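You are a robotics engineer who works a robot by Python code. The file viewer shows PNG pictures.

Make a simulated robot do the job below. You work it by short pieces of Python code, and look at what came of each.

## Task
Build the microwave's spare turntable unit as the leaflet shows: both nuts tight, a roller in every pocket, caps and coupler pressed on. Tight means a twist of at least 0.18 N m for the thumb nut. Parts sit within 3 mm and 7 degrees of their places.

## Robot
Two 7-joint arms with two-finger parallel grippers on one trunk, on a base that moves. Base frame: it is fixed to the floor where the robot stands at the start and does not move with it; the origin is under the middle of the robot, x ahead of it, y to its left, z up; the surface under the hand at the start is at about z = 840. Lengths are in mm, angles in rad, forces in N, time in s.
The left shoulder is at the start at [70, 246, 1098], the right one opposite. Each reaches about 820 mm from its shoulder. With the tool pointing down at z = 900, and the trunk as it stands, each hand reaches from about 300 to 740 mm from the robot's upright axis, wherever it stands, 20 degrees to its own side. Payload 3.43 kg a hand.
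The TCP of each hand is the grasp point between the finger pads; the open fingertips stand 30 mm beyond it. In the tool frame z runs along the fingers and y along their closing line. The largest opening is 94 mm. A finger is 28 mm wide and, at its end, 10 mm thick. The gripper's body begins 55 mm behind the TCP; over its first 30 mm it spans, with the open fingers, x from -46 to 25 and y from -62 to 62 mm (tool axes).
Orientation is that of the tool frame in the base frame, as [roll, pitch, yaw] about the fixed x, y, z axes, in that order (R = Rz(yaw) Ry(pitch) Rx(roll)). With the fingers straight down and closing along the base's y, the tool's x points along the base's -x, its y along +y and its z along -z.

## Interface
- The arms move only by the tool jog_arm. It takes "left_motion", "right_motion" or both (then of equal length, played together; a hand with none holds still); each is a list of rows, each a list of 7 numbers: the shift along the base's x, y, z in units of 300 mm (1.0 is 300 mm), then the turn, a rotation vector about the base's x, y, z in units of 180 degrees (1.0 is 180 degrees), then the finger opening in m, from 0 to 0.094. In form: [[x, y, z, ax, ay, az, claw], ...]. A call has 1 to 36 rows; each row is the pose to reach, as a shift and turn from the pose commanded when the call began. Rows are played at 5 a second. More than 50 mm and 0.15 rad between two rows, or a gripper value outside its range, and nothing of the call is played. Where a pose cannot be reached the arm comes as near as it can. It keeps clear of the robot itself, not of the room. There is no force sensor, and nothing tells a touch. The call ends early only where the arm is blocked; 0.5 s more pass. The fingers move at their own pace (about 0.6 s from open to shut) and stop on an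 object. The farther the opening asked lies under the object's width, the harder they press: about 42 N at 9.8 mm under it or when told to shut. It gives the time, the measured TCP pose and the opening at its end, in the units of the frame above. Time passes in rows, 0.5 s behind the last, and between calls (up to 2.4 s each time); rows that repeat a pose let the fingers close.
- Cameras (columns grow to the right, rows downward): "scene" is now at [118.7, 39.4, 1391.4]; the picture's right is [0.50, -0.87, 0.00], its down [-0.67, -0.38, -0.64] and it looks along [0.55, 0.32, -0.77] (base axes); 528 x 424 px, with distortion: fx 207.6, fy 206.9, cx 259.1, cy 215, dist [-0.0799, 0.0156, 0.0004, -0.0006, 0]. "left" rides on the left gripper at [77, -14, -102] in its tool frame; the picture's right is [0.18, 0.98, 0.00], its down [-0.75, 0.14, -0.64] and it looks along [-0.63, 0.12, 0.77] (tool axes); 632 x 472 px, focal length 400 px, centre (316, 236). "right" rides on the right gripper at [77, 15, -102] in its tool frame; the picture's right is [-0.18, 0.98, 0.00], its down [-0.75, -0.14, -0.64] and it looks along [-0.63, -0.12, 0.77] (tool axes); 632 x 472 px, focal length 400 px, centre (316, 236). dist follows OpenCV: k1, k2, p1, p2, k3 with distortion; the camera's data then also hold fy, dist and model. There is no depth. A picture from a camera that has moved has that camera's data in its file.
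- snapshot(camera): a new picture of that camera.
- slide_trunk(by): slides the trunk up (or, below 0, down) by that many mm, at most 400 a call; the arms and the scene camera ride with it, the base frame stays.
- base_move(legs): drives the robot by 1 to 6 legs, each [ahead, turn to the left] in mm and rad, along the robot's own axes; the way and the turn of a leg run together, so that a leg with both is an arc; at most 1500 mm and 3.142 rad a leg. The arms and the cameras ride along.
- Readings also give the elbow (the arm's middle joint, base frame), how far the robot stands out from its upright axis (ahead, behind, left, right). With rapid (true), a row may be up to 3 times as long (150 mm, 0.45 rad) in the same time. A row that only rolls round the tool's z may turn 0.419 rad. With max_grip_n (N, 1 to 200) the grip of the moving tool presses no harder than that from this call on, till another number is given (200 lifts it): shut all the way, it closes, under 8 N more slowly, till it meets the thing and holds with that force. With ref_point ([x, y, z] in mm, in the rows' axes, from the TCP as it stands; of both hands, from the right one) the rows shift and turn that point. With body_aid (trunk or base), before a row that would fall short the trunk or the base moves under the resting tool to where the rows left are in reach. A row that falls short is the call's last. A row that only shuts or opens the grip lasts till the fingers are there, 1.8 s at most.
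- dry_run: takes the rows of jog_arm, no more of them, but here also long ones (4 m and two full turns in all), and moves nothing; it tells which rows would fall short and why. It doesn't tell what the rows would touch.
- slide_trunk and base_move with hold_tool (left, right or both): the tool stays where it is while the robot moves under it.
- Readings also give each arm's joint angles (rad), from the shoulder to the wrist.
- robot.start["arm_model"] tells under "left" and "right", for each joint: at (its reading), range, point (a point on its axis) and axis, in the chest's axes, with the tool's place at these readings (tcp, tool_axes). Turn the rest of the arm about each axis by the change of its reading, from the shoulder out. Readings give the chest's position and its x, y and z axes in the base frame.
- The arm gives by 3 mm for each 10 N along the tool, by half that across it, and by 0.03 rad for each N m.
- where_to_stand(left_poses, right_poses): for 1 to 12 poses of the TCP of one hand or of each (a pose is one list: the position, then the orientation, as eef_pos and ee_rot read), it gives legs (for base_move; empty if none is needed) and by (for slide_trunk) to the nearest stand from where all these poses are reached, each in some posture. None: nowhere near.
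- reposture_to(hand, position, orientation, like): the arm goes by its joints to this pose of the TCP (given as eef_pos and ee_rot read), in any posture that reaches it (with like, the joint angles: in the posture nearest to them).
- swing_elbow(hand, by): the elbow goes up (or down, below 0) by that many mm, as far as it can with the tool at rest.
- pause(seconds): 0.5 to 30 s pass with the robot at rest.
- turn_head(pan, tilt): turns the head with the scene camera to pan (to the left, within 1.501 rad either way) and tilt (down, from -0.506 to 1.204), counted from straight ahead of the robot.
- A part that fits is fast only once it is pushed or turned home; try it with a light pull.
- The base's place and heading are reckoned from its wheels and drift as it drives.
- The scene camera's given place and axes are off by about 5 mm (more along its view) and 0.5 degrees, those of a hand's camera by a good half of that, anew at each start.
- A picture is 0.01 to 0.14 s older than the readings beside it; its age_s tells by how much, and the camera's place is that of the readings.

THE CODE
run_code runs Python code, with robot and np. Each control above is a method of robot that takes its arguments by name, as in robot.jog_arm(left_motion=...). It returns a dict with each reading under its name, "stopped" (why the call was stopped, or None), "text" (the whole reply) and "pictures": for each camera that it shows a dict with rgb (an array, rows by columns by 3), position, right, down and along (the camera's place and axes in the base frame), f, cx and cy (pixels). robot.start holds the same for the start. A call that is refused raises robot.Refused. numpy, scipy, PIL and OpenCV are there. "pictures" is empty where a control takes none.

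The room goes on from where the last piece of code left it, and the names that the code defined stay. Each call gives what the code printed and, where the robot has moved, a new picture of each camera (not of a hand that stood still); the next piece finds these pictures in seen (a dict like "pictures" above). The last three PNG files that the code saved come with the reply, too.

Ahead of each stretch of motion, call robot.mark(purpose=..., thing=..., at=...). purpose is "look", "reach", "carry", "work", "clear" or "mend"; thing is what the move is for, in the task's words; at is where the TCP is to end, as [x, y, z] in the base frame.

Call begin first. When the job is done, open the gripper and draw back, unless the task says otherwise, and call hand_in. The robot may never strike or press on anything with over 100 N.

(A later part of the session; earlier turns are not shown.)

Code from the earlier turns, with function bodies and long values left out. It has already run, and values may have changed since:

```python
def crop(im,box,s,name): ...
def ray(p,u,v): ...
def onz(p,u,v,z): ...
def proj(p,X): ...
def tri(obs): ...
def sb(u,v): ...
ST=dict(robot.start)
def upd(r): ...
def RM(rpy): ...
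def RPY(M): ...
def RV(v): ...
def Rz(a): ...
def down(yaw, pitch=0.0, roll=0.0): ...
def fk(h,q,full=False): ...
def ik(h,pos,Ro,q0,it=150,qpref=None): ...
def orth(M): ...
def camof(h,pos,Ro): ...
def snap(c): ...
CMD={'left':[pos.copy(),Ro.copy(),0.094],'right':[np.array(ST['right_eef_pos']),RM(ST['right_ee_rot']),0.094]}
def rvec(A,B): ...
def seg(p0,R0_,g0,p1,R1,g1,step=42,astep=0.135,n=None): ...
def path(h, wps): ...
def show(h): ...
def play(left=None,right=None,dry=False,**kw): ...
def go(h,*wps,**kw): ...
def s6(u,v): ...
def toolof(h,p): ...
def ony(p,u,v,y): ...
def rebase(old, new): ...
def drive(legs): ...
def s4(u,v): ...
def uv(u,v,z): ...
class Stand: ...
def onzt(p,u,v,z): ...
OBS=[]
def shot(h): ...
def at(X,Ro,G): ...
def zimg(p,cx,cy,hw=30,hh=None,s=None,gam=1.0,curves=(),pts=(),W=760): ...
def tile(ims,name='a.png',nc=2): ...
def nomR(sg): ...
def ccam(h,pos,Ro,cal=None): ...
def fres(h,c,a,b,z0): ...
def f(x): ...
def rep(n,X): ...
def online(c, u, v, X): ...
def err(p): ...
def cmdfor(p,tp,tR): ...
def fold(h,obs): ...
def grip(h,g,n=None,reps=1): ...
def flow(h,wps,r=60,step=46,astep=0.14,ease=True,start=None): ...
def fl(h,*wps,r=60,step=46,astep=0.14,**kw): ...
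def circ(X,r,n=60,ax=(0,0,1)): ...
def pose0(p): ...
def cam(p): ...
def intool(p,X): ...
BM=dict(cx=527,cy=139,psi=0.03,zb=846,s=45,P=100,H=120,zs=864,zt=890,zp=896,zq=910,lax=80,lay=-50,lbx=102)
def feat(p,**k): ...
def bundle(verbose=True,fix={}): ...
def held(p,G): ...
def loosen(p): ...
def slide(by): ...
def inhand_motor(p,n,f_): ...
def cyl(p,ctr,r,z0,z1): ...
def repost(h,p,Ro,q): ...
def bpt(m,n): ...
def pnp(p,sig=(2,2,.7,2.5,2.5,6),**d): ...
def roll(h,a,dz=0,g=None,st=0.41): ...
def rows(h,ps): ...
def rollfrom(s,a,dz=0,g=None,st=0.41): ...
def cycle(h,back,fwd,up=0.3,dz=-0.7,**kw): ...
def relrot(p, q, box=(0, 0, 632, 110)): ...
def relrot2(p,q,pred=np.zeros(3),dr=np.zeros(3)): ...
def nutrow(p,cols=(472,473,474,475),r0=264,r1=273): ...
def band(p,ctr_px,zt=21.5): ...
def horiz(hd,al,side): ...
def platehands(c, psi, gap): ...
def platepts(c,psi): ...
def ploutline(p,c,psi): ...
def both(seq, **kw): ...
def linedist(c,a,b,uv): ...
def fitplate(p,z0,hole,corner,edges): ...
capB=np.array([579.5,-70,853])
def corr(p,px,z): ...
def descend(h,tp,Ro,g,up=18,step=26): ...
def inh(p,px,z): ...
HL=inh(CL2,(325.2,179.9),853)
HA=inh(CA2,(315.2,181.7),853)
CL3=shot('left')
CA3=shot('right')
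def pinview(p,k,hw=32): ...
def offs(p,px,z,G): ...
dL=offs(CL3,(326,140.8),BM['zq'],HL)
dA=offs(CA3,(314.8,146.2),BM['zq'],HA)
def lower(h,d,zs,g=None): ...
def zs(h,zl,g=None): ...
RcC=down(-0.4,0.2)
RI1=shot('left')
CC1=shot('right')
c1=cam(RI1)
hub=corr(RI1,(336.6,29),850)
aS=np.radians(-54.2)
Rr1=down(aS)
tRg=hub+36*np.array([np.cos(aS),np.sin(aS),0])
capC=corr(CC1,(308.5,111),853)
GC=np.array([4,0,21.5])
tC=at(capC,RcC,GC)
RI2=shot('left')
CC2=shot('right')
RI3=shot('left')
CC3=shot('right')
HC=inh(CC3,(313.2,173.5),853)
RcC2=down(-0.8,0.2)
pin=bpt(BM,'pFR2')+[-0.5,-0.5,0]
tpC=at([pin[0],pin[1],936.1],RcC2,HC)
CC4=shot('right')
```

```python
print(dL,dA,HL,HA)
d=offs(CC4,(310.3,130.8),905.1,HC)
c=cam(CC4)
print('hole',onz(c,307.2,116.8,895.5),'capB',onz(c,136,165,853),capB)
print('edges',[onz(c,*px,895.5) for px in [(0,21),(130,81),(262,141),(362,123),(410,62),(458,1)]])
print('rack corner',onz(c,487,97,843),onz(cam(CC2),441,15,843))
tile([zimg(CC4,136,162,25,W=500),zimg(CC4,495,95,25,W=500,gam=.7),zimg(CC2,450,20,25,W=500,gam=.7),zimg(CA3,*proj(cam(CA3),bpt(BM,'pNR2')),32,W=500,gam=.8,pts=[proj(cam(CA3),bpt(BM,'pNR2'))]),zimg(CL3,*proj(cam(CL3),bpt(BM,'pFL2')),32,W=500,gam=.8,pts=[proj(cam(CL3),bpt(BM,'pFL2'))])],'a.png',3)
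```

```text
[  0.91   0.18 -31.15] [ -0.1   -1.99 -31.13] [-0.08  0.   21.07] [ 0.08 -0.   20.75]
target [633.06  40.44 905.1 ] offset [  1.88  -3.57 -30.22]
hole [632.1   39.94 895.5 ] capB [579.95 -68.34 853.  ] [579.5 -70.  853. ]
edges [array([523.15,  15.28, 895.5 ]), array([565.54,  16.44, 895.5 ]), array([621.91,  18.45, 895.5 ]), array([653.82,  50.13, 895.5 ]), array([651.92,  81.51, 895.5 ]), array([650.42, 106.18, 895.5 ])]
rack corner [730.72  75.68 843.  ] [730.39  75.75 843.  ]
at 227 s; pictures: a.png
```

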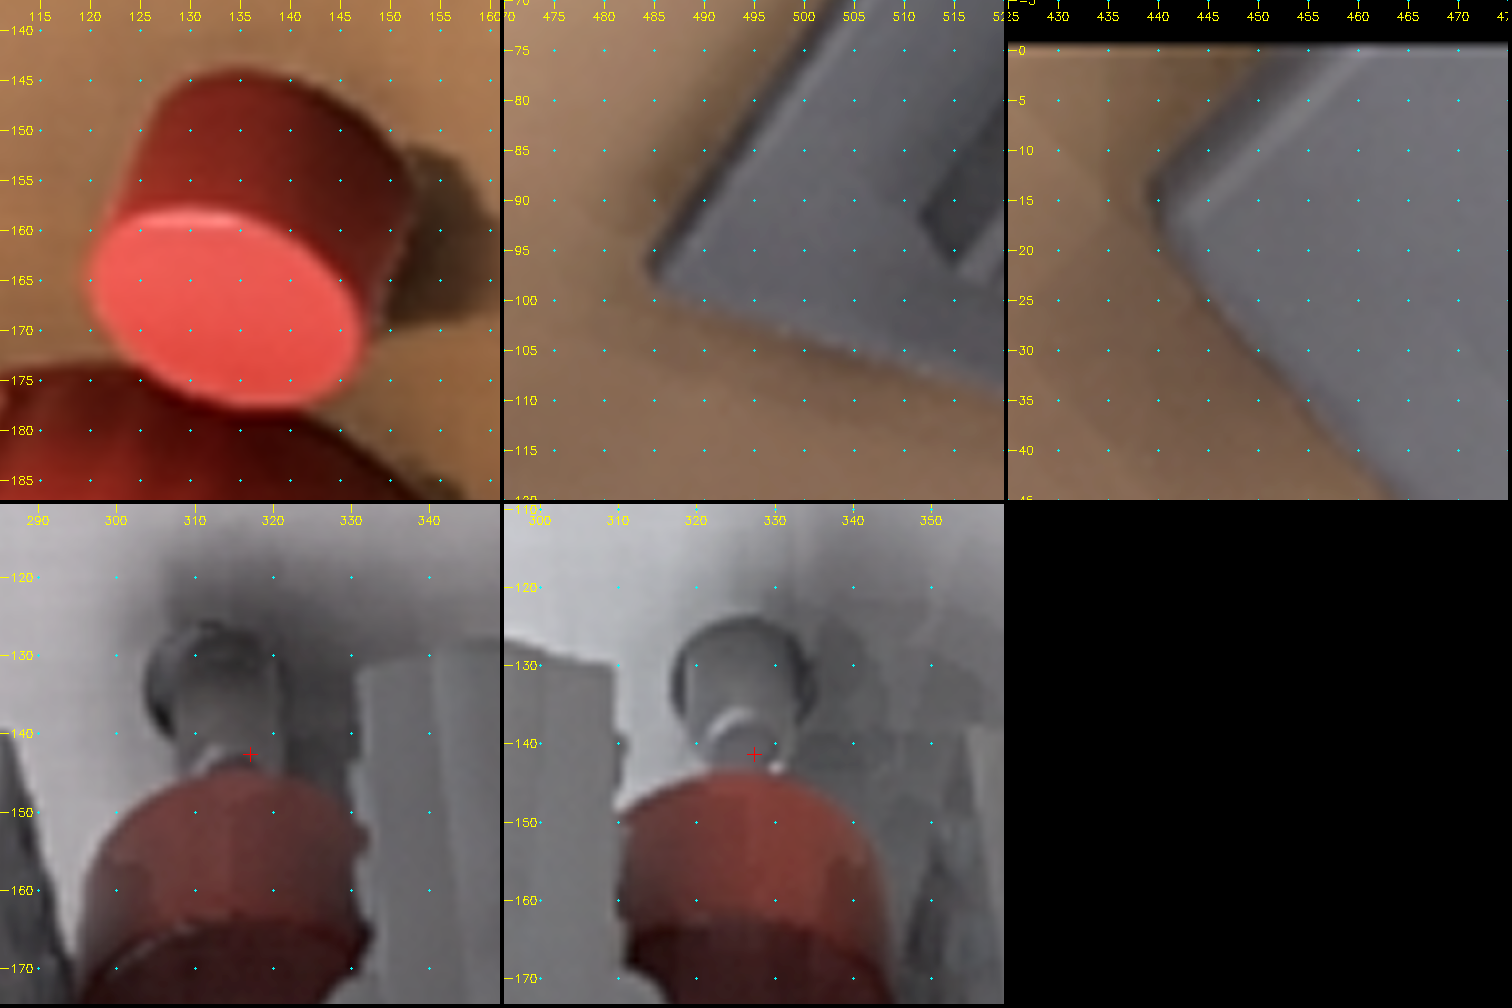

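```python
X=bpt(BM,'pFR2');c_=[]
for i,p in enumerate(OBS):
    if i<64: continue
    c=cam(p);d=(X-c['position'])@c['along'];u=proj(c,X)
    if d>0 and 0<u[0]<632 and 0<u[1]<330: print(i,p['h'],u,round(d),c['position']);c_.append((i,p,u))
tile([zimg(p,*u,25,gam=.8,W=370,pts=[u]) for i,p,u in c_[-12:]],'a.png',4)
```

```text
77 right [591.72  12.08] 133 [ 544.95   73.46 1057.38]
108 right [313.18 123.65] 161 [ 575.02  122.63 1041.8 ]
at 227 s; pictures: a.png
```

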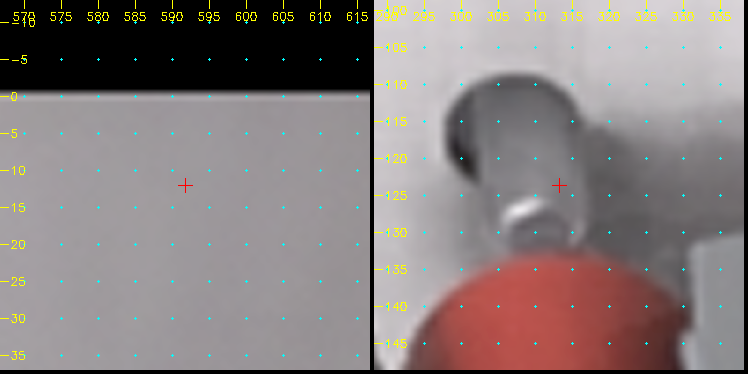

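```python
d=offs(CC4,(310.3,130.8),906.8,HC)
robot.mark(purpose='carry',thing='third cap',at=(CMD['right'][0]+[d[0],d[1],-25]).tolist())
play(right=lower('right',d,[6,13,18,21.5]))
CC5=shot('right')
tile([zimg(CC4,312,150,50,W=600,gam=.8),zimg(CC5,312,150,50,W=600,gam=.8)],'a.png',2)
```

```text
target [632.34  41.47 906.8 ] offset [  1.16  -2.55 -28.52]
right at [631.4  42.6 936.6] err [-0.73  0.93  0.55] roterr(mrad) [3.99 3.07 3.52] w 14.7 q [1.723, 0.545, 1.258, 1.518, 1.026, 1.639, -1.915] elbow [374.7, -165.2, 1192.6] t 228.5
109 right cam in tool(read) [  78.66   15.81 -101.15] [ 0.1  -0.08  2.66] (cmd) [  79.25   15.54 -102.34] [-1.15  4.92 -0.68]
at 228 s; pictures: scene, right, a.png
```

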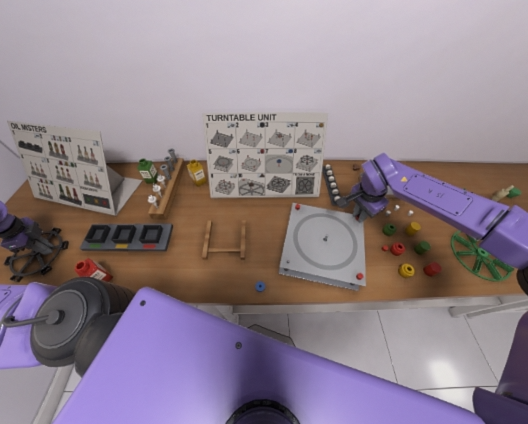

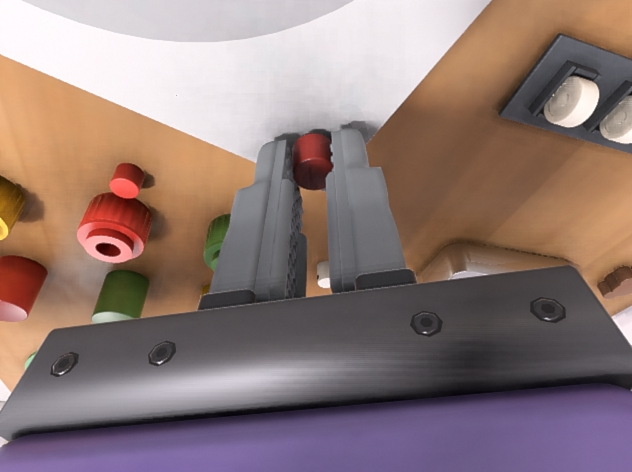

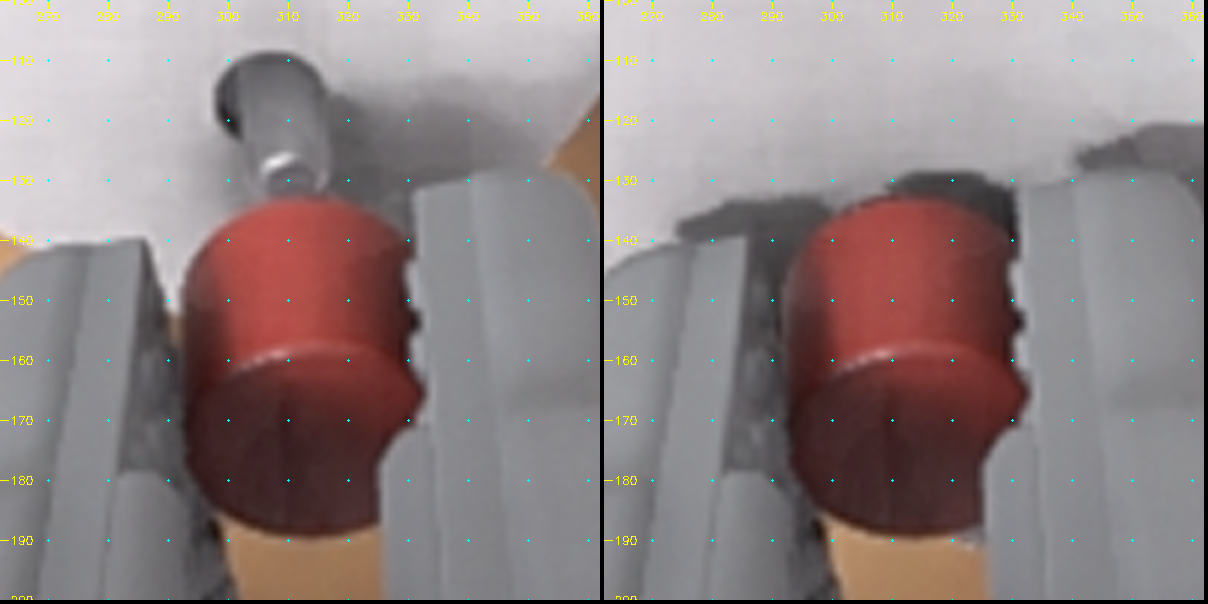

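```python
robot.mark(purpose='work',thing='third cap (press on)',at=[632,41.7,932])
p_=CMD['right'][0].copy();hd_=np.array([np.cos(-.8),np.sin(-.8),0])
play(right=[(p_+[0,0,-z_]+hd_*k_,RcC2,0) for z_,k_ in[(5,.1),(10,.55),(14.5,1),(14.5,1)]])
CC6=shot('right')
tile([zimg(CC5,312,150,50,W=600,gam=.8),zimg(CC6,312,150,50,W=600,gam=.8)],'a.png',2)
```

```text
right at [632.1  41.8 931. ] err [-0.72  0.84  9.45] roterr(mrad) [ 1.74 -3.22  2.12] w 14.7 q [1.71, 0.543, 1.253, 1.513, 1.019, 1.621, -1.904] elbow [375.0, -162.5, 1192.1] t 229.3
110 right cam in tool(read) [  80.61   15.04 -101.89] [-1.48 -0.33 -1.91] (cmd) [  79.94   14.6  -111.35] [-5.35 -1.33 -3.29]
at 229 s; pictures: scene, right, a.png
```

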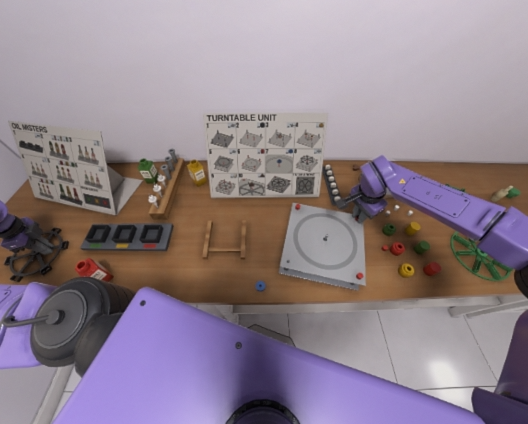

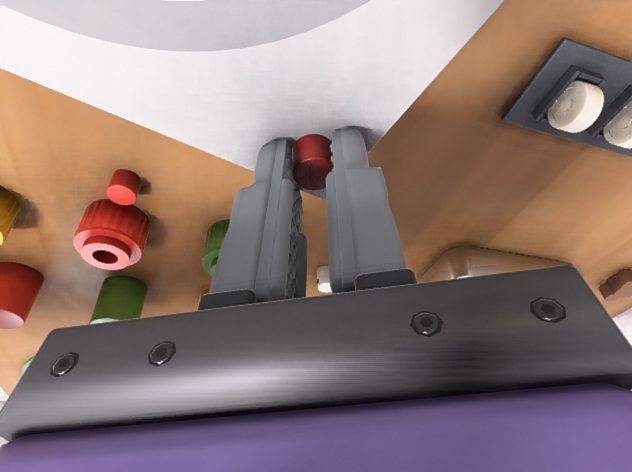

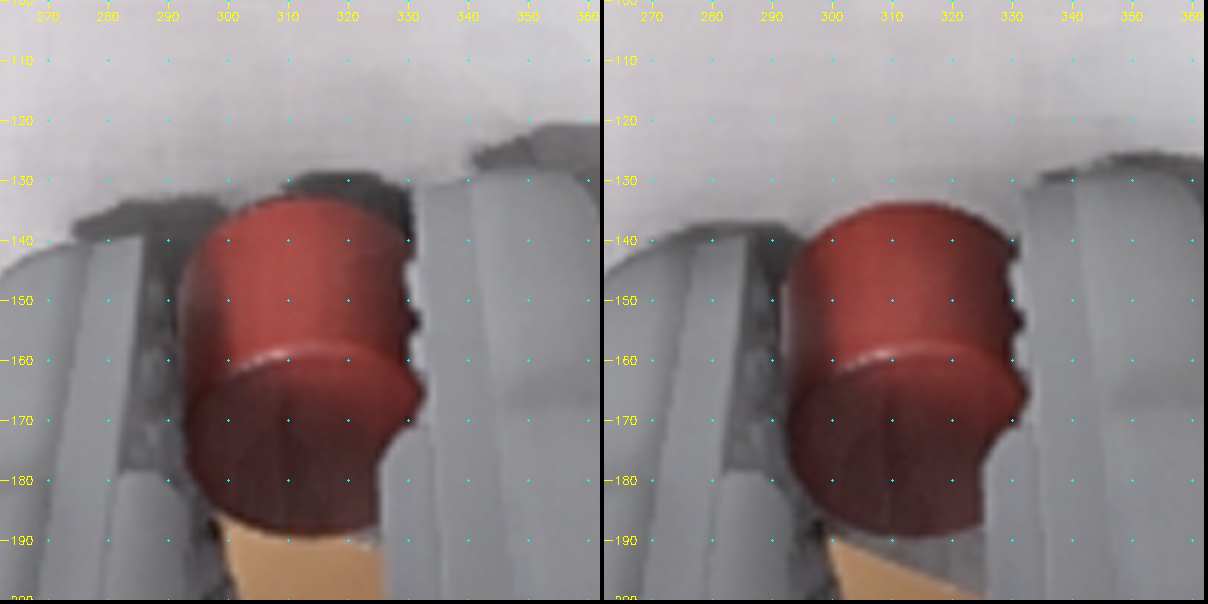

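```python
robot.mark(purpose='work',thing='third cap (light pull to try it)',at=[632,41.7,938])
play(right=[(np.r_[p_[:2]+hd_[:2]*.5,926.5],RcC2,0),(np.r_[p_[:2],931.5],RcC2,0)])
play(right=zs('right',[931.5,935,938.5]),max_grip_n=3)
CC7=shot('right')
tile([zimg(CC6,312,150,50,W=600,gam=.8),zimg(CC7,312,150,50,W=600,gam=.8)],'a.png',2)
print(onz(cam(CC4),133.3,167.7,853),onz(cam(CC4),120,222,870))
```

```text
right at [631.8  41.9 931.4] err [-0.33  0.23 -0.1 ] roterr(mrad) [3.24 0.97 2.72] w 14.7 q [1.716, 0.545, 1.251, 1.518, 1.026, 1.627, -1.908] elbow [374.6, -166.3, 1191.3] t 230.1
right at [631.9  43.2 935.6] err [-0.23  1.53 -2.9 ] roterr(mrad) [-3.89  1.12  3.69] w 15.7 q [1.73, 0.545, 1.248, 1.522, 1.026, 1.639, -1.911] elbow [376.8, -164.7, 1196.0] t 231.4
111 right cam in tool(read) [  76.5    14.22 -102.38] [ 0.35 -0.86 -0.25] (cmd) [ 78.57  15.06 -99.59] [ 3.06 -2.87 -4.57]
[579.16 -71.38 853.  ] [ 583.76 -104.75  870.  ]
at 231 s; pictures: scene, right, a.png
```

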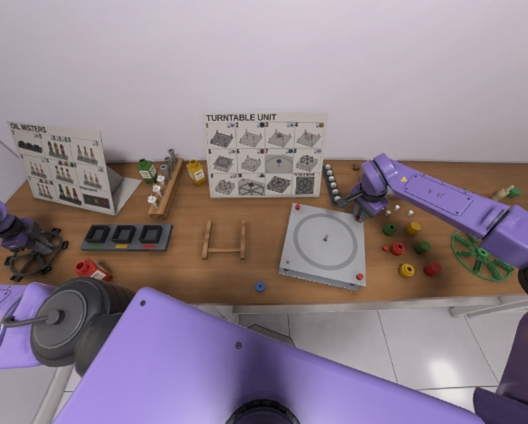

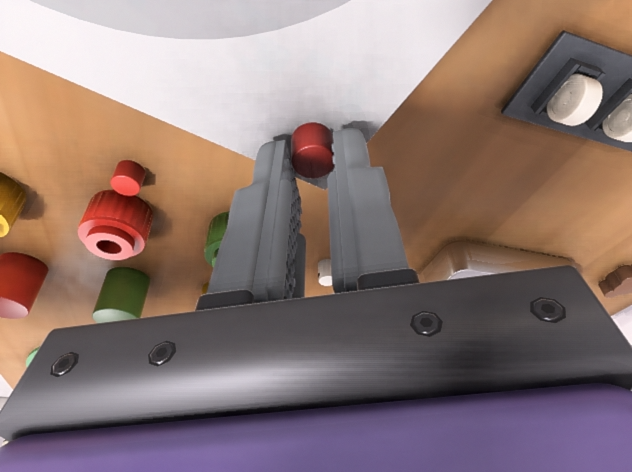

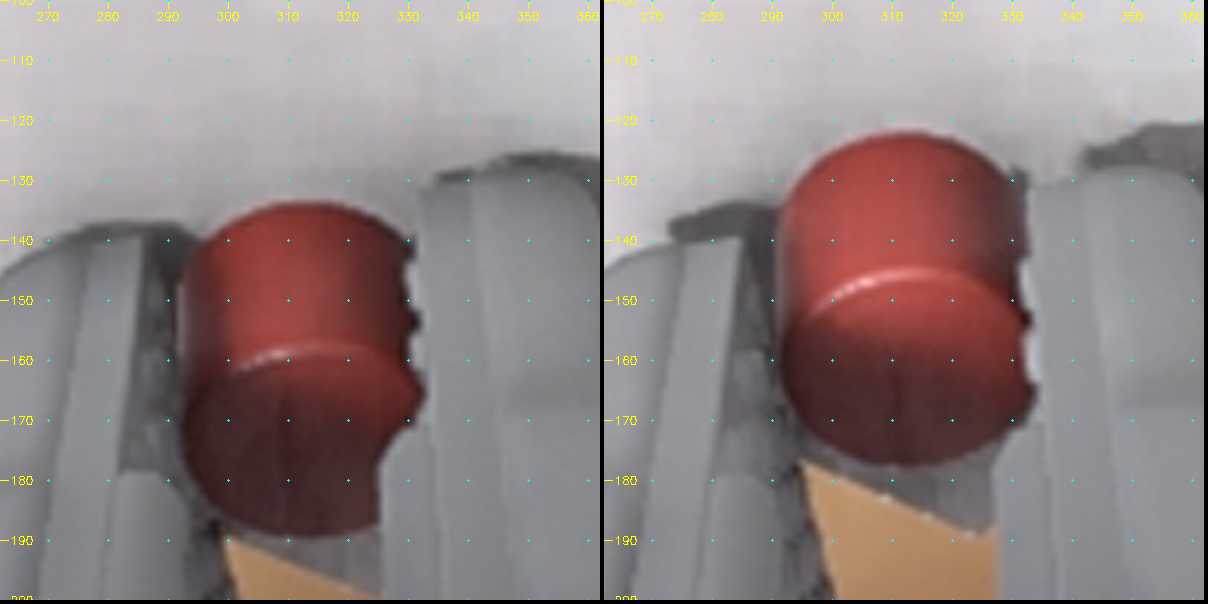

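```python
capB=np.array([579.2,-71.2,853]);RcB=down(-1.46)
robot.mark(purpose='clear',thing='third cap',at=[632,41.7,960])
play(right=[(CMD['right'][0]+[0,0,2],RcC2,.028)],max_grip_n=42)
robot.mark(purpose='reach',thing='fourth cap',at=[579.2,-71.2,874])
fl('right',dict(p=CMD['right'][0]+[0,0,34],g=.03,r=16),dict(p=[583,-62,962],R=RcB,r=35),dict(p=[579.2,-71.2,911],g=.031))
CB1=shot('right')
tile([zimg(CB1,*proj(cam(CB1),capB),35,W=600,pts=[proj(cam(CB1),capB)])],'a.png',2)
```

```text
right at [632.3  41.5 940.5] err [ 0.17 -0.17  0.  ] roterr(mrad) [-5.32 -0.27  3.69] w 27.5 q [1.737, 0.543, 1.25, 1.52, 1.03, 1.646, -1.916] elbow [373.4, -163.2, 1194.1] t 232.0
right at [577.5 -71.7 910. ] err [-1.7 -0.5 -1. ] roterr(mrad) [ 0.18 -1.58 -0.59] w 30.4 q [1.658, 0.941, 1.295, 1.679, 1.114, 1.625, -1.496] elbow [302.8, -249.5, 1170.4] t 234.3
112 right cam in tool(read) [  77.74   15.   -103.18] [-0.22  0.03 -0.99] (cmd) [  77.42   13.14 -102.2 ] [-1.81  0.03 -0.4 ]
at 234 s; pictures: scene, right, a.png
```

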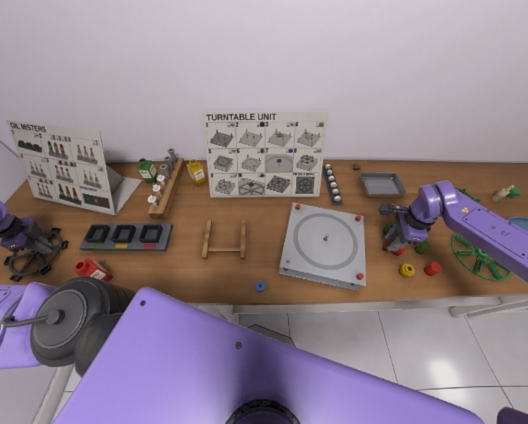

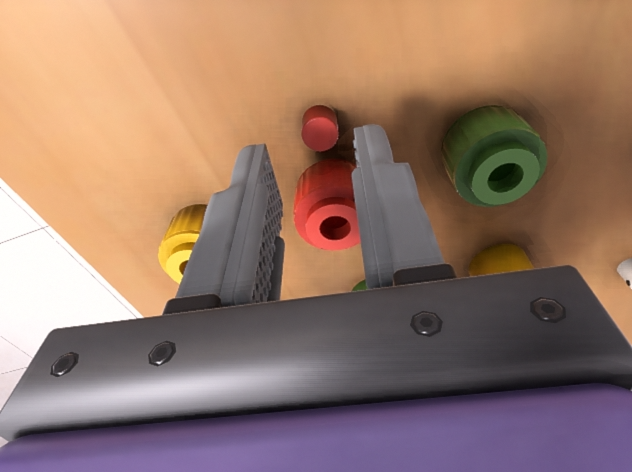

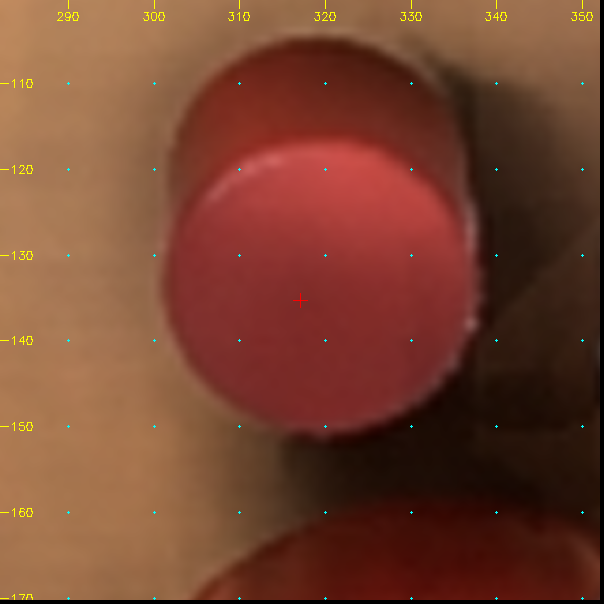

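```python
capB=corr(CB1,(319.5,133.7),853);print(capB,onz(cam(CB1),330,159,842))
tB=np.r_[capB[:2]+[0,0.5],874.5]
robot.mark(purpose='reach',thing='fourth cap',at=tB.tolist())
ps=descend('right',tB,RcB,.031)
play(right=ps+[(tB,RcB,0)],max_grip_n=42)
CB2=shot('right')
tile([zimg(CB2,314,172,45,W=600)],'a.png',2)
```

```text
[581.01 -70.45 853.  ] [584.17 -89.16 842.  ]
right at [580.2 -70.4 873.3] err [-0.81 -0.45 -1.2 ] roterr(mrad) [-0.07  0.59  0.41] w 14.6 q [1.588, 0.911, 1.279, 1.639, 1.11, 1.539, -1.463] elbow [309.0, -247.3, 1157.4] t 235.7
113 right cam in tool(read) [  79.91   14.2  -101.61] [ 1.03 -0.57 -0.21] (cmd) [  79.56   13.36 -100.4 ] [ 1.62 -0.57 -0.62]
at 236 s; pictures: scene, right, a.png
```

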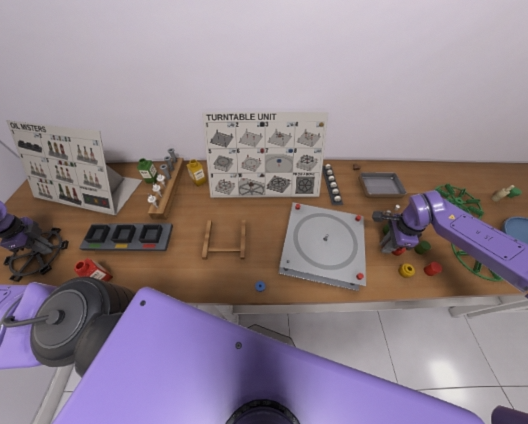

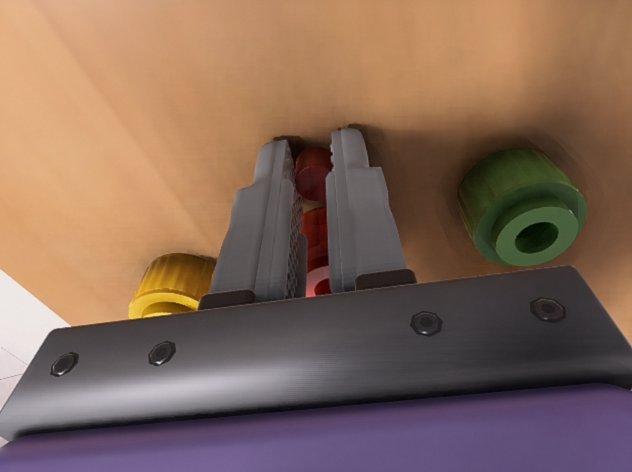

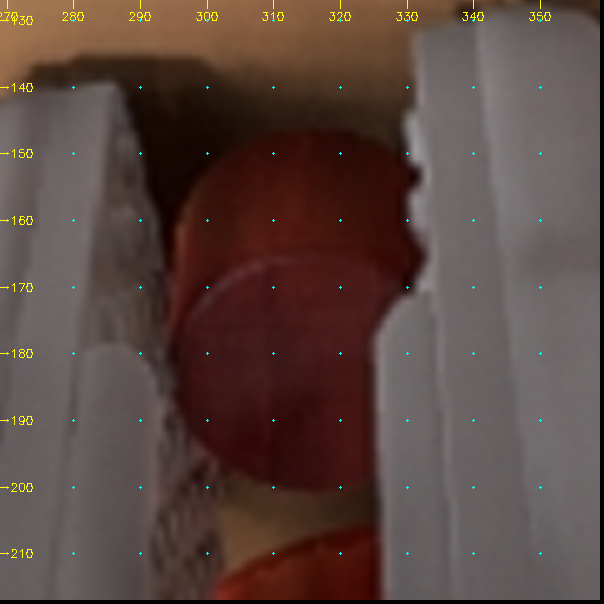

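```python
HB=inh(CB2,(315,183),853)
RcB2=down(-1.0);tpB=at([423,233.6,940.8],RcB2,HB);print(tpB)
robot.mark(purpose='carry',thing='fourth cap',at=(tpB-[0,0,30]).tolist())
fl('right',dict(p=CMD['right'][0]+[0,3,105],r=60),dict(p=tpB+[12,-25,14],R=RcB2,r=20),dict(p=tpB))
CB3=shot('right')
tile([CB3['rgb'],pinview(CB3,'NL')],'a.png',2)
```

```text
in hand [-0.58 -0.21 20.97]
[422.74 234.12 961.77]
right at [422.5 233.1 961.7] err [-0.24 -1.02 -0.07] roterr(mrad) [-0.32  0.5   1.41] w 14.6 q [1.677, 0.305, 1.456, 1.972, 1.091, 1.751, -1.082] elbow [402.1, -98.5, 1186.3] t 238.5
114 right cam in tool(read) [  80.38   15.31 -101.41] [-1.22 -0.43  0.63] (cmd) [  79.67   14.51 -101.33] [-0.63 -0.43 -0.77]
at 238 s; pictures: scene, right, a.png
```

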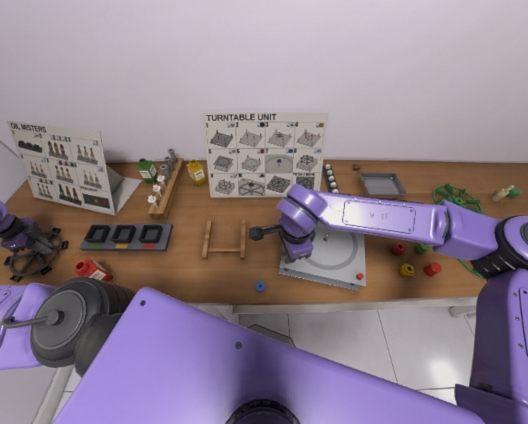

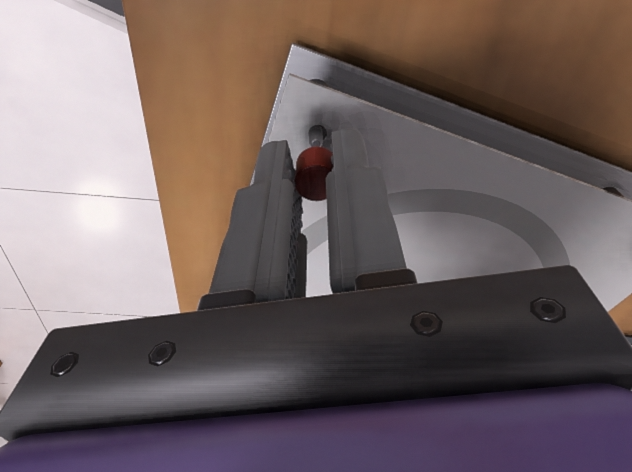

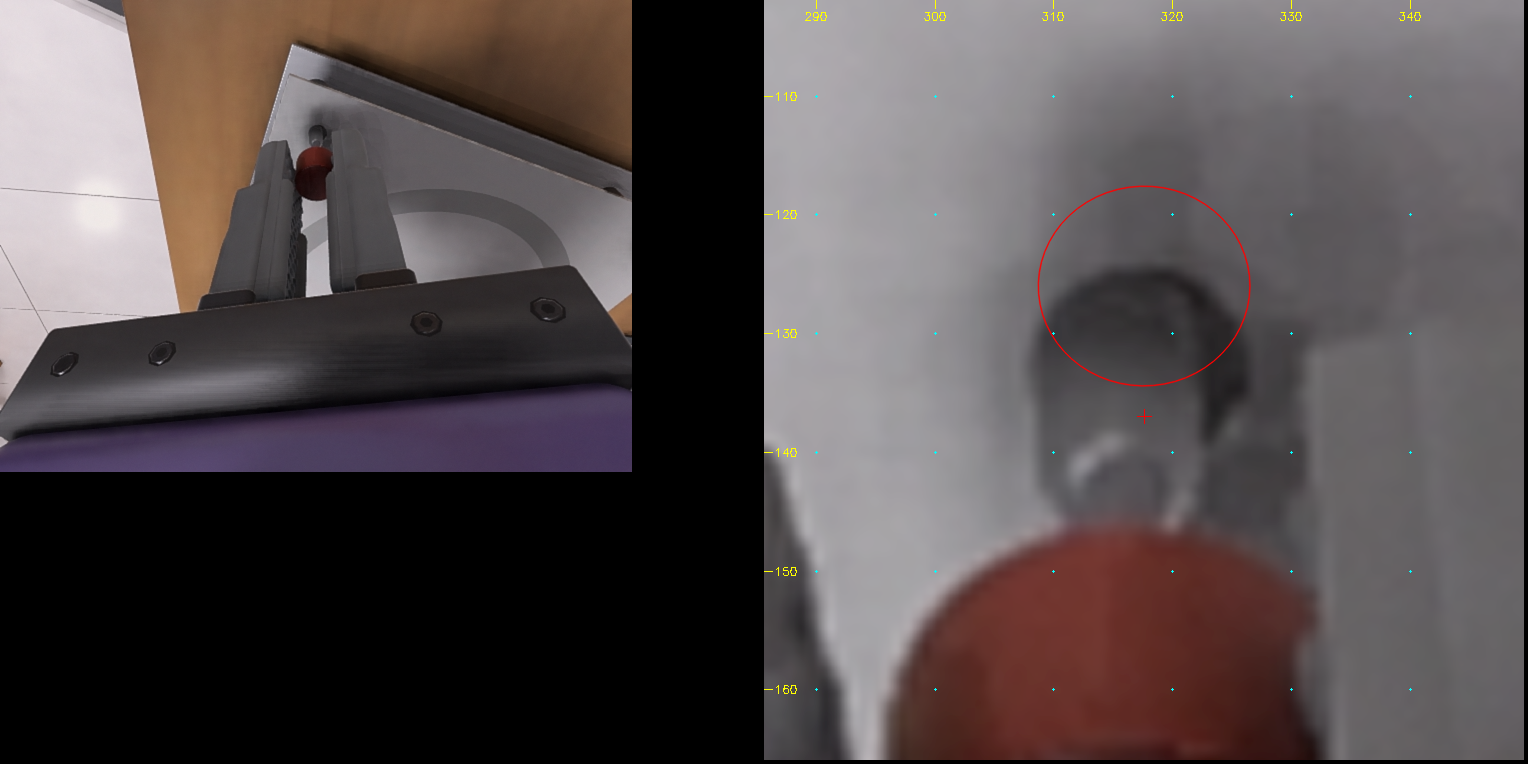

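```python
d=offs(CB3,(315.6,143.3),906.8,HB)
robot.mark(purpose='carry',thing='fourth cap',at=(CMD['right'][0]+[d[0],d[1],-30]).tolist())
play(right=lower('right',d,[8,16,22,26]))
CB4=shot('right')
tile([zimg(CB4,312,160,50,W=600,gam=.8)],'a.png',2)
```

```text
target [423.15 232.31 906.8 ] offset [  0.57  -1.42 -33.88]
right at [423.2 232.1 935.8] err [-0.1  -0.61  0.03] roterr(mrad) [ 1.36  1.58 -0.59] w 14.6 q [1.635, 0.304, 1.414, 1.967, 1.054, 1.703, -1.061] elbow [404.7, -99.6, 1173.4] t 239.7
115 right cam in tool(read) [  79.01   15.43 -101.45] [-1.42 -2.44 -0.96] (cmd) [  78.34   15.12 -101.63] [-0.83 -0.44 -0.36]
at 240 s; pictures: scene, right, a.png
```

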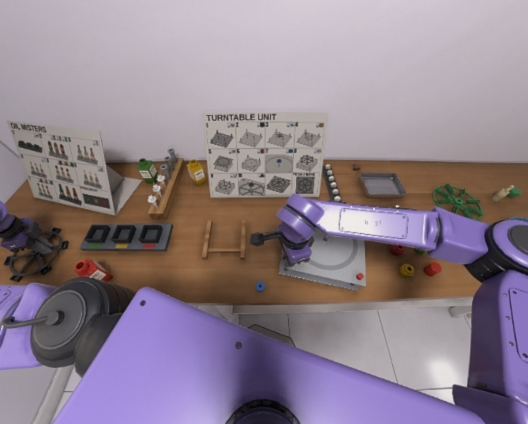

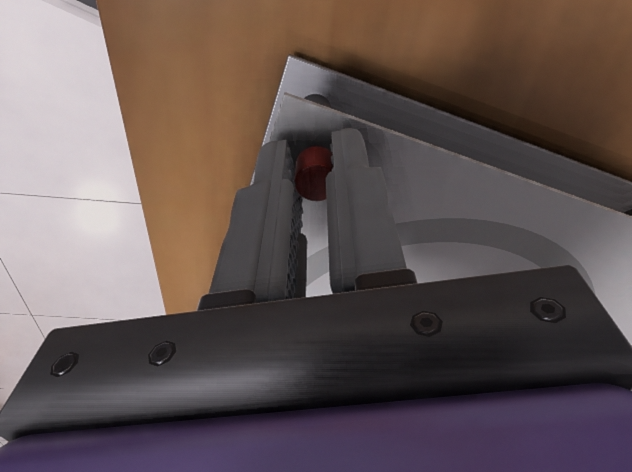

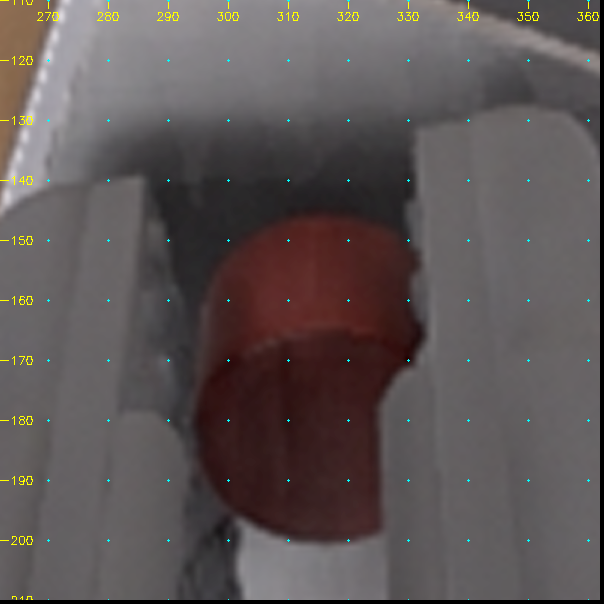

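```python
robot.mark(purpose='work',thing='fourth cap (press on)',at=[423.3,232.7,931])
play(right=zs('right',[931,925,920,920]))
CB5=shot('right');zpress=ST['right_eef_pos'][2]
if zpress<933:
    robot.mark(purpose='work',thing='fourth cap (light pull to try it)',at=[423.3,232.7,938])
    play(right=zs('right',[925.5,931]))
    play(right=zs('right',[931,934.5,938]),max_grip_n=3)
    CB6=shot('right')
    tile([zimg(CB5,312,160,50,W=600,gam=.7),zimg(CB6,312,160,50,W=600,gam=.7)],'a.png',2)
```

```text
right at [422.6 232.2 930.4] err [-0.7  -0.51 10.4 ] roterr(mrad) [ 1.57 -8.01 -1.58] w 14.6 q [1.627, 0.298, 1.403, 1.962, 1.044, 1.691, -1.054] elbow [403.8, -95.4, 1172.9] t 240.7
116 right cam in tool(read) [  80.44   15.4  -101.43] [-1.36  0.99 -2.01] (cmd) [  80.68   13.89 -111.7 ] [-8.95 -2.03 -0.44]
right at [422.5 231.9 930.7] err [-0.8  -0.81 -0.3 ] roterr(mrad) [ 0.86 -1.34  0.41] w 14.6 q [1.632, 0.3, 1.405, 1.965, 1.051, 1.695, -1.056] elbow [401.6, -98.2, 1173.1] t 241.5
right at [424.2 233.4 936. ] err [ 0.9   0.69 -2.  ] roterr(mrad) [-3.08  1.1  -0.6 ] w 15.3 q [1.641, 0.3, 1.412, 1.965, 1.061, 1.703, -1.061] elbow [402.2, -96.1, 1174.8] t 242.6
117 right cam in tool(read) [  80.14   14.31 -102.3 ] [-3.17  1.65 -3.18] (cmd) [  80.43   15.75 -100.1 ] [-0.58 -0.34 -2.58]
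at 243 s; pictures: scene, a.png
```

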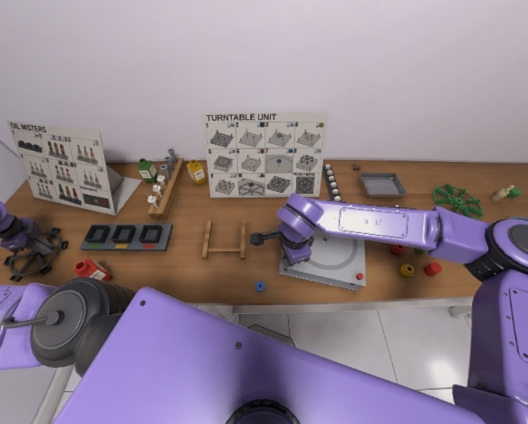

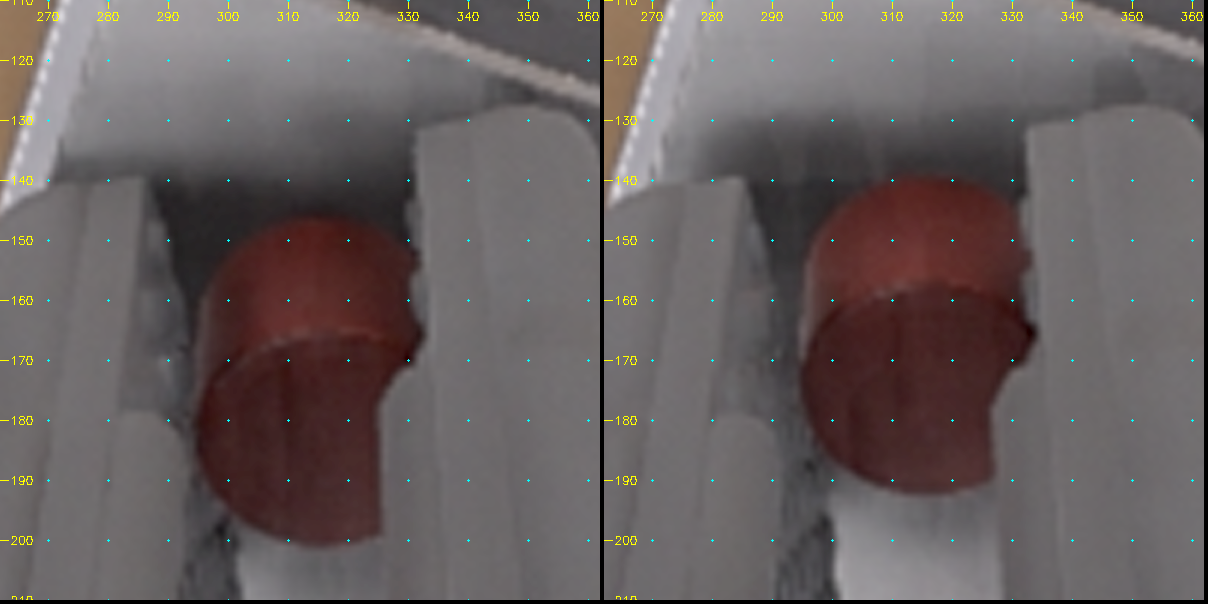

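```python
spc=np.array([349.,293.5,847.3]);RsP=down(-0.95)
robot.mark(purpose='clear',thing='fourth cap',at=[423.3,232.7,958])
play(right=[(CMD['right'][0]+[0,0,2],RcB2,.028)],max_grip_n=42)
robot.mark(purpose='reach',thing='blue spacer',at=[349,293.5,872])
fl('right',dict(p=CMD['right'][0]+[0,0,26],g=.034,r=13),dict(p=[353,290,955],R=RsP,g=.044,r=30),dict(p=[349,293.5,909],g=.044))
SP1=shot('right')
tile([zimg(SP1,*proj(cam(SP1),spc),45,W=600,pts=[proj(cam(SP1),spc)])],'a.png',2)
```

```text
right at [423.5 233.4 939.9] err [ 0.2   0.69 -0.1 ] roterr(mrad) [-2.54  0.26 -0.59] w 27.7 q [1.648, 0.302, 1.417, 1.965, 1.066, 1.709, -1.065] elbow [402.5, -98.7, 1179.4] t 243.3
right at [350.4 294.7 907.3] err [ 1.4  1.2 -1.7] roterr(mrad) [ 0.93 -1.3  -1.59] w 44.4 q [1.555, 0.068, 1.391, 1.97, 0.97, 1.691, -0.852] elbow [415.4, -32.4, 1155.8] t 245.4
118 right cam in tool(read) [  78.48   14.1  -102.28] [ 2.92  3.16 -1.45] (cmd) [  78.62   15.9  -100.6 ] [1.33 3.16 0.14]
at 245 s; pictures: scene, right, a.png
```

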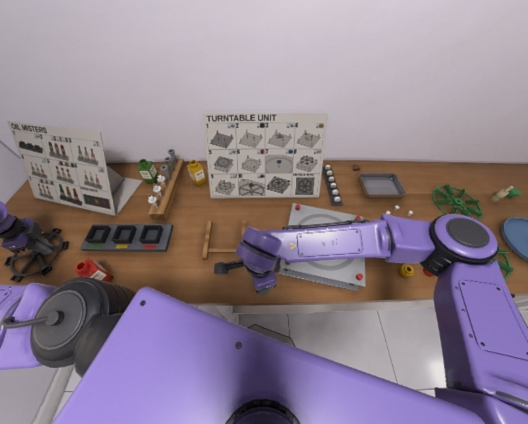

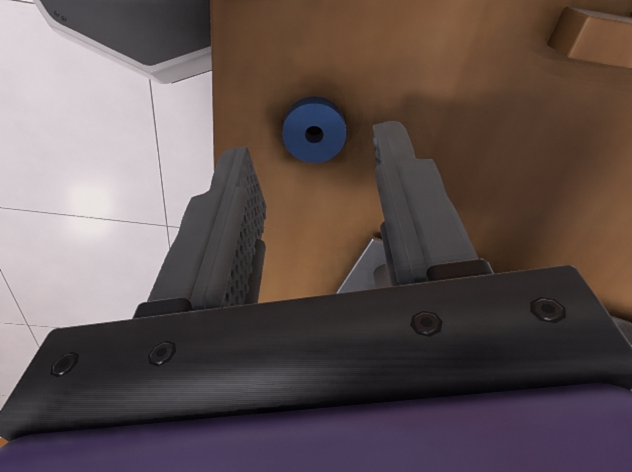

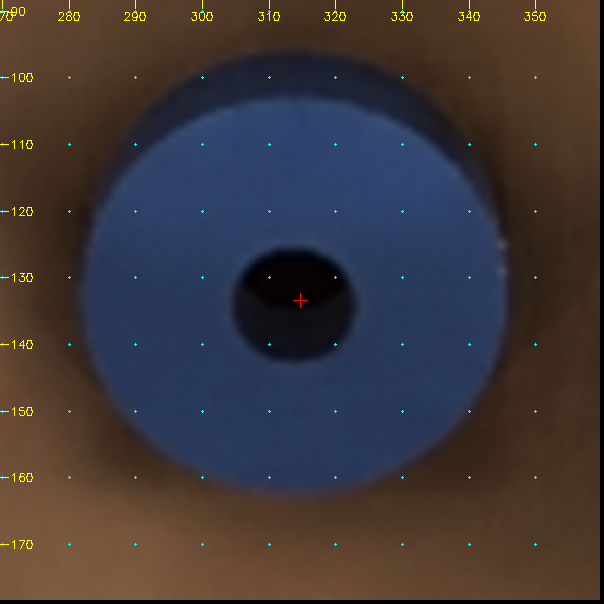

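```python
c=cam(SP1);Xb=onz(c,314.5,96.2,840);print('height',online(c,314.5,102.8,Xb),Xb)
spc=corr(SP1,(314,134),848);print(spc,np.linalg.norm(onz(c,282,133,848)-onz(c,346,131,848)),np.linalg.norm(onz(c,304.6,134,848)-onz(c,323.4,134,848)))
tS=np.r_[spc[:2],873.0]
robot.mark(purpose='reach',thing='blue spacer',at=tS.tolist())
play(right=descend('right',tS,RsP,.044)+[(tS,RsP,0)],max_grip_n=20)
SP2=shot('right')
tile([zimg(SP2,314,172,55,W=600,gam=.7)],'a.png',2)
```

```text
height [343.15 305.86 847.37] [343.11 305.85 840.  ]
[348.55 292.84 848.  ] 27.847771641349954 8.2026927680851
right at [348.  293.5 872.3] err [-0.55  0.66 -0.7 ] roterr(mrad) [ 0.34 -0.48 -1.59] w 26.3 q [1.497, 0.059, 1.323, 1.943, 0.922, 1.63, -0.829] elbow [409.6, -27.0, 1136.2] t 247.9
119 right cam in tool(read) [  77.47   16.1  -101.29] [ 1.59  0.02 -1.89] (cmd) [  78.3   16.1 -100.6] [ 0.99  0.02 -0.29]
at 248 s; pictures: scene, right, a.png
```

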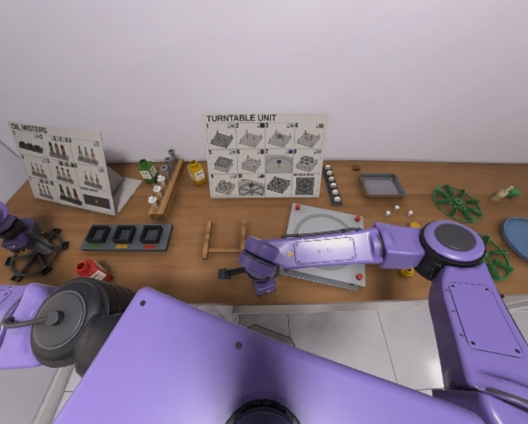

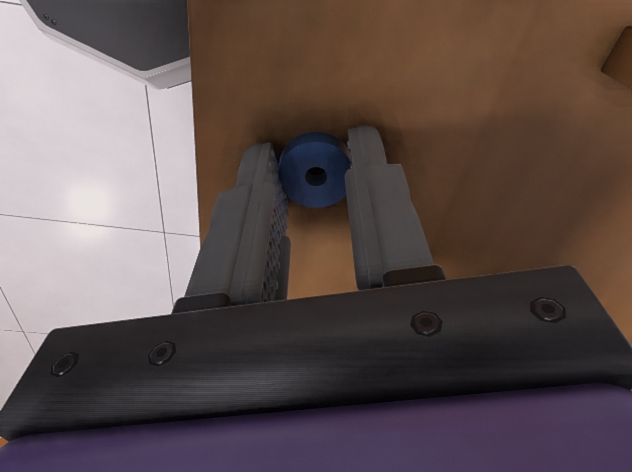

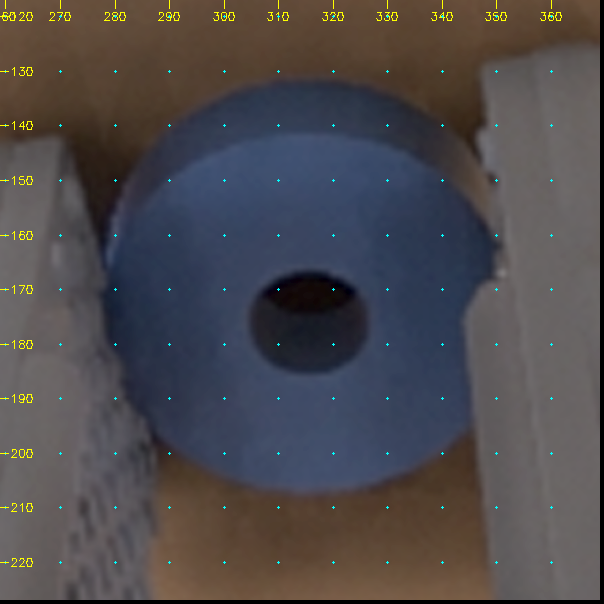

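```python
HS=inh(SP2,(315.7,176.2),847.5)
hd_=np.array([np.cos(-.95),np.sin(-.95),0])
tpS=at(np.array([527.7,137.8,961.3])+6*hd_,RsP,HS);print(tpS)
robot.mark(purpose='carry',thing='blue spacer',at=[527.7,137.8,930])
fl('right',dict(p=CMD['right'][0]+[0,0,120],r=75),dict(p=tpS))
SP3=shot('right');u=proj(cam(SP3),[527.7,137.8,923.8])
tile([SP3['rgb'],zimg(SP3,*u,32,W=700,gam=.8,pts=[u],curves=[proj(cam(SP3),circ([527.7,137.8,897],4.75))])],'a.png',2)
```

```text
in hand [-0.31  0.09 25.1 ]
[530.99 133.15 986.4 ]
right at [529.6 133.6 986.9] err [-1.39  0.45  0.5 ] roterr(mrad) [0.47 1.06 0.41] w 26.4 q [1.766, 0.538, 1.4, 1.784, 1.173, 1.772, -1.574] elbow [373.7, -160.8, 1205.4] t 250.3
120 right cam in tool(read) [  75.23   17.31 -101.04] [ 0.8  -0.05  0.21] (cmd) [  76.3    16.47 -101.6 ] [ 1.4   0.95 -0.19]
at 250 s; pictures: scene, right, a.png
```

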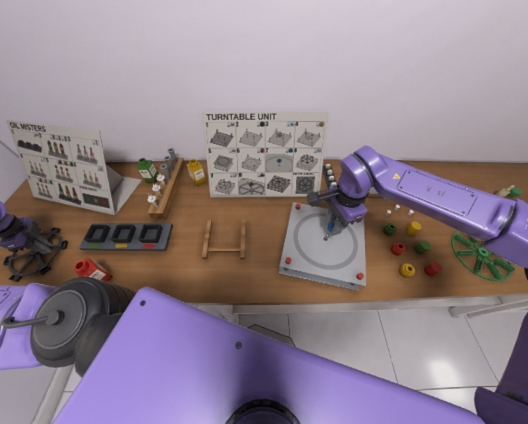

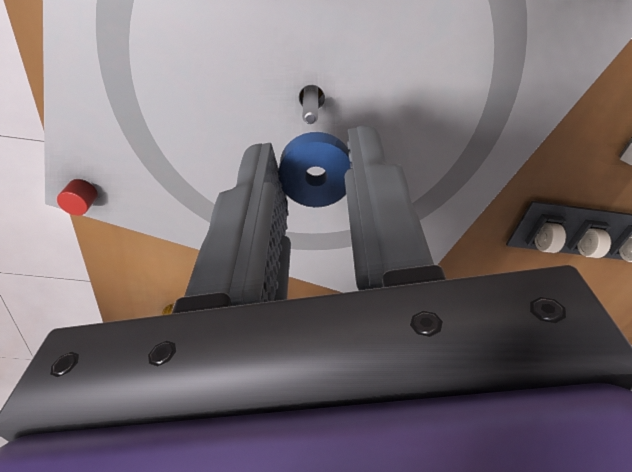

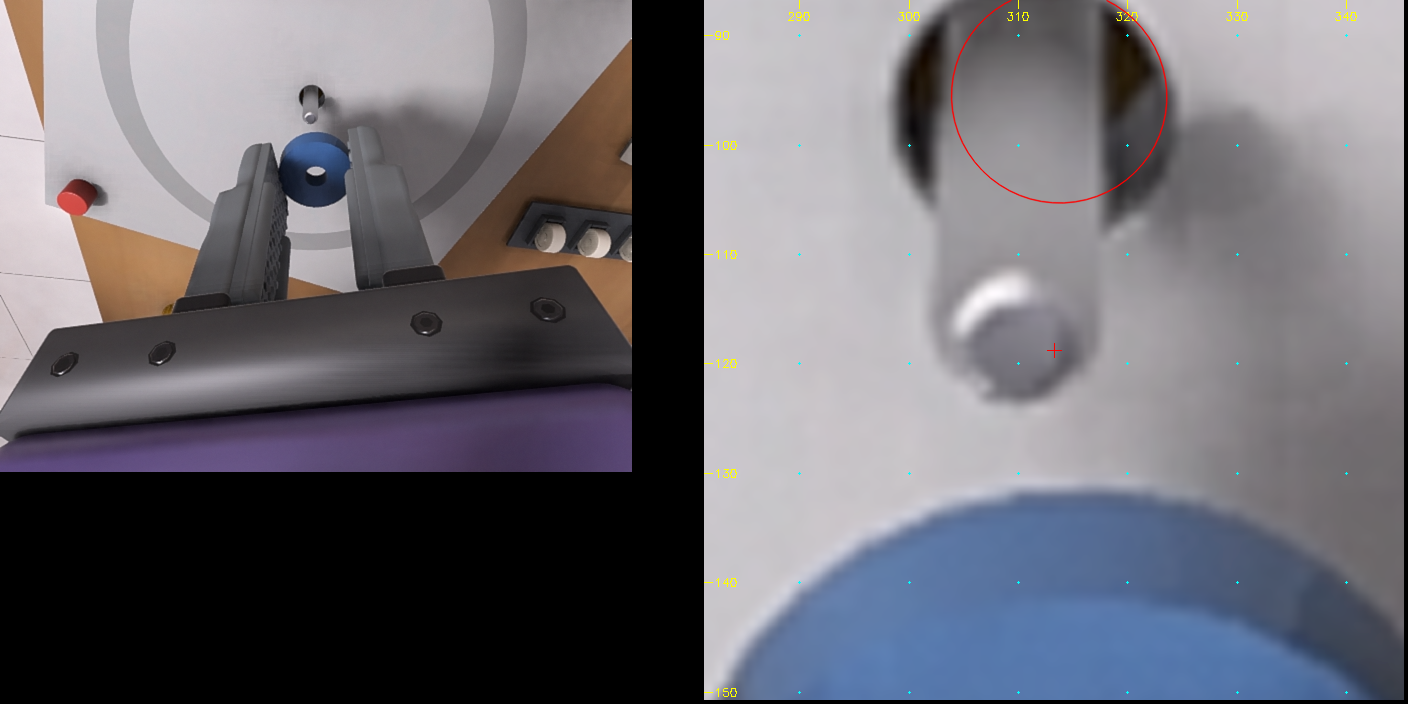

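```python
d=offs(SP3,(310,118.7),923.8,HS);print('hole',onz(cam(SP3),311.5,97,897))
robot.mark(purpose='carry',thing='blue spacer',at=(CMD['right'][0]+[d[0],d[1],-56]).tolist())
play(right=lower('right',d,[10,20,27,32,36]))
SP4=shot('right')
tile([zimg(SP4,314,165,55,W=600,gam=.8)],'a.png',2)
```

```text
target [526.4  137.23 923.8 ] offset [ -4.75   4.22 -37.53]
hole [527.   136.76 897.  ]
right at [525.5 138.8 950.4] err [-0.74  1.42 -0.  ] roterr(mrad) [-0.47 -1.06 -0.59] w 26.4 q [1.703, 0.527, 1.372, 1.801, 1.134, 1.702, -1.51] elbow [377.1, -158.8, 1188.5] t 251.9
121 right cam in tool(read) [  76.6    15.52 -101.57] [ 1.35  1.71 -0.99] (cmd) [  78.28   15.73 -101.5 ] [ 0.75  0.71 -0.4 ]
at 252 s; pictures: scene, right, a.png
```

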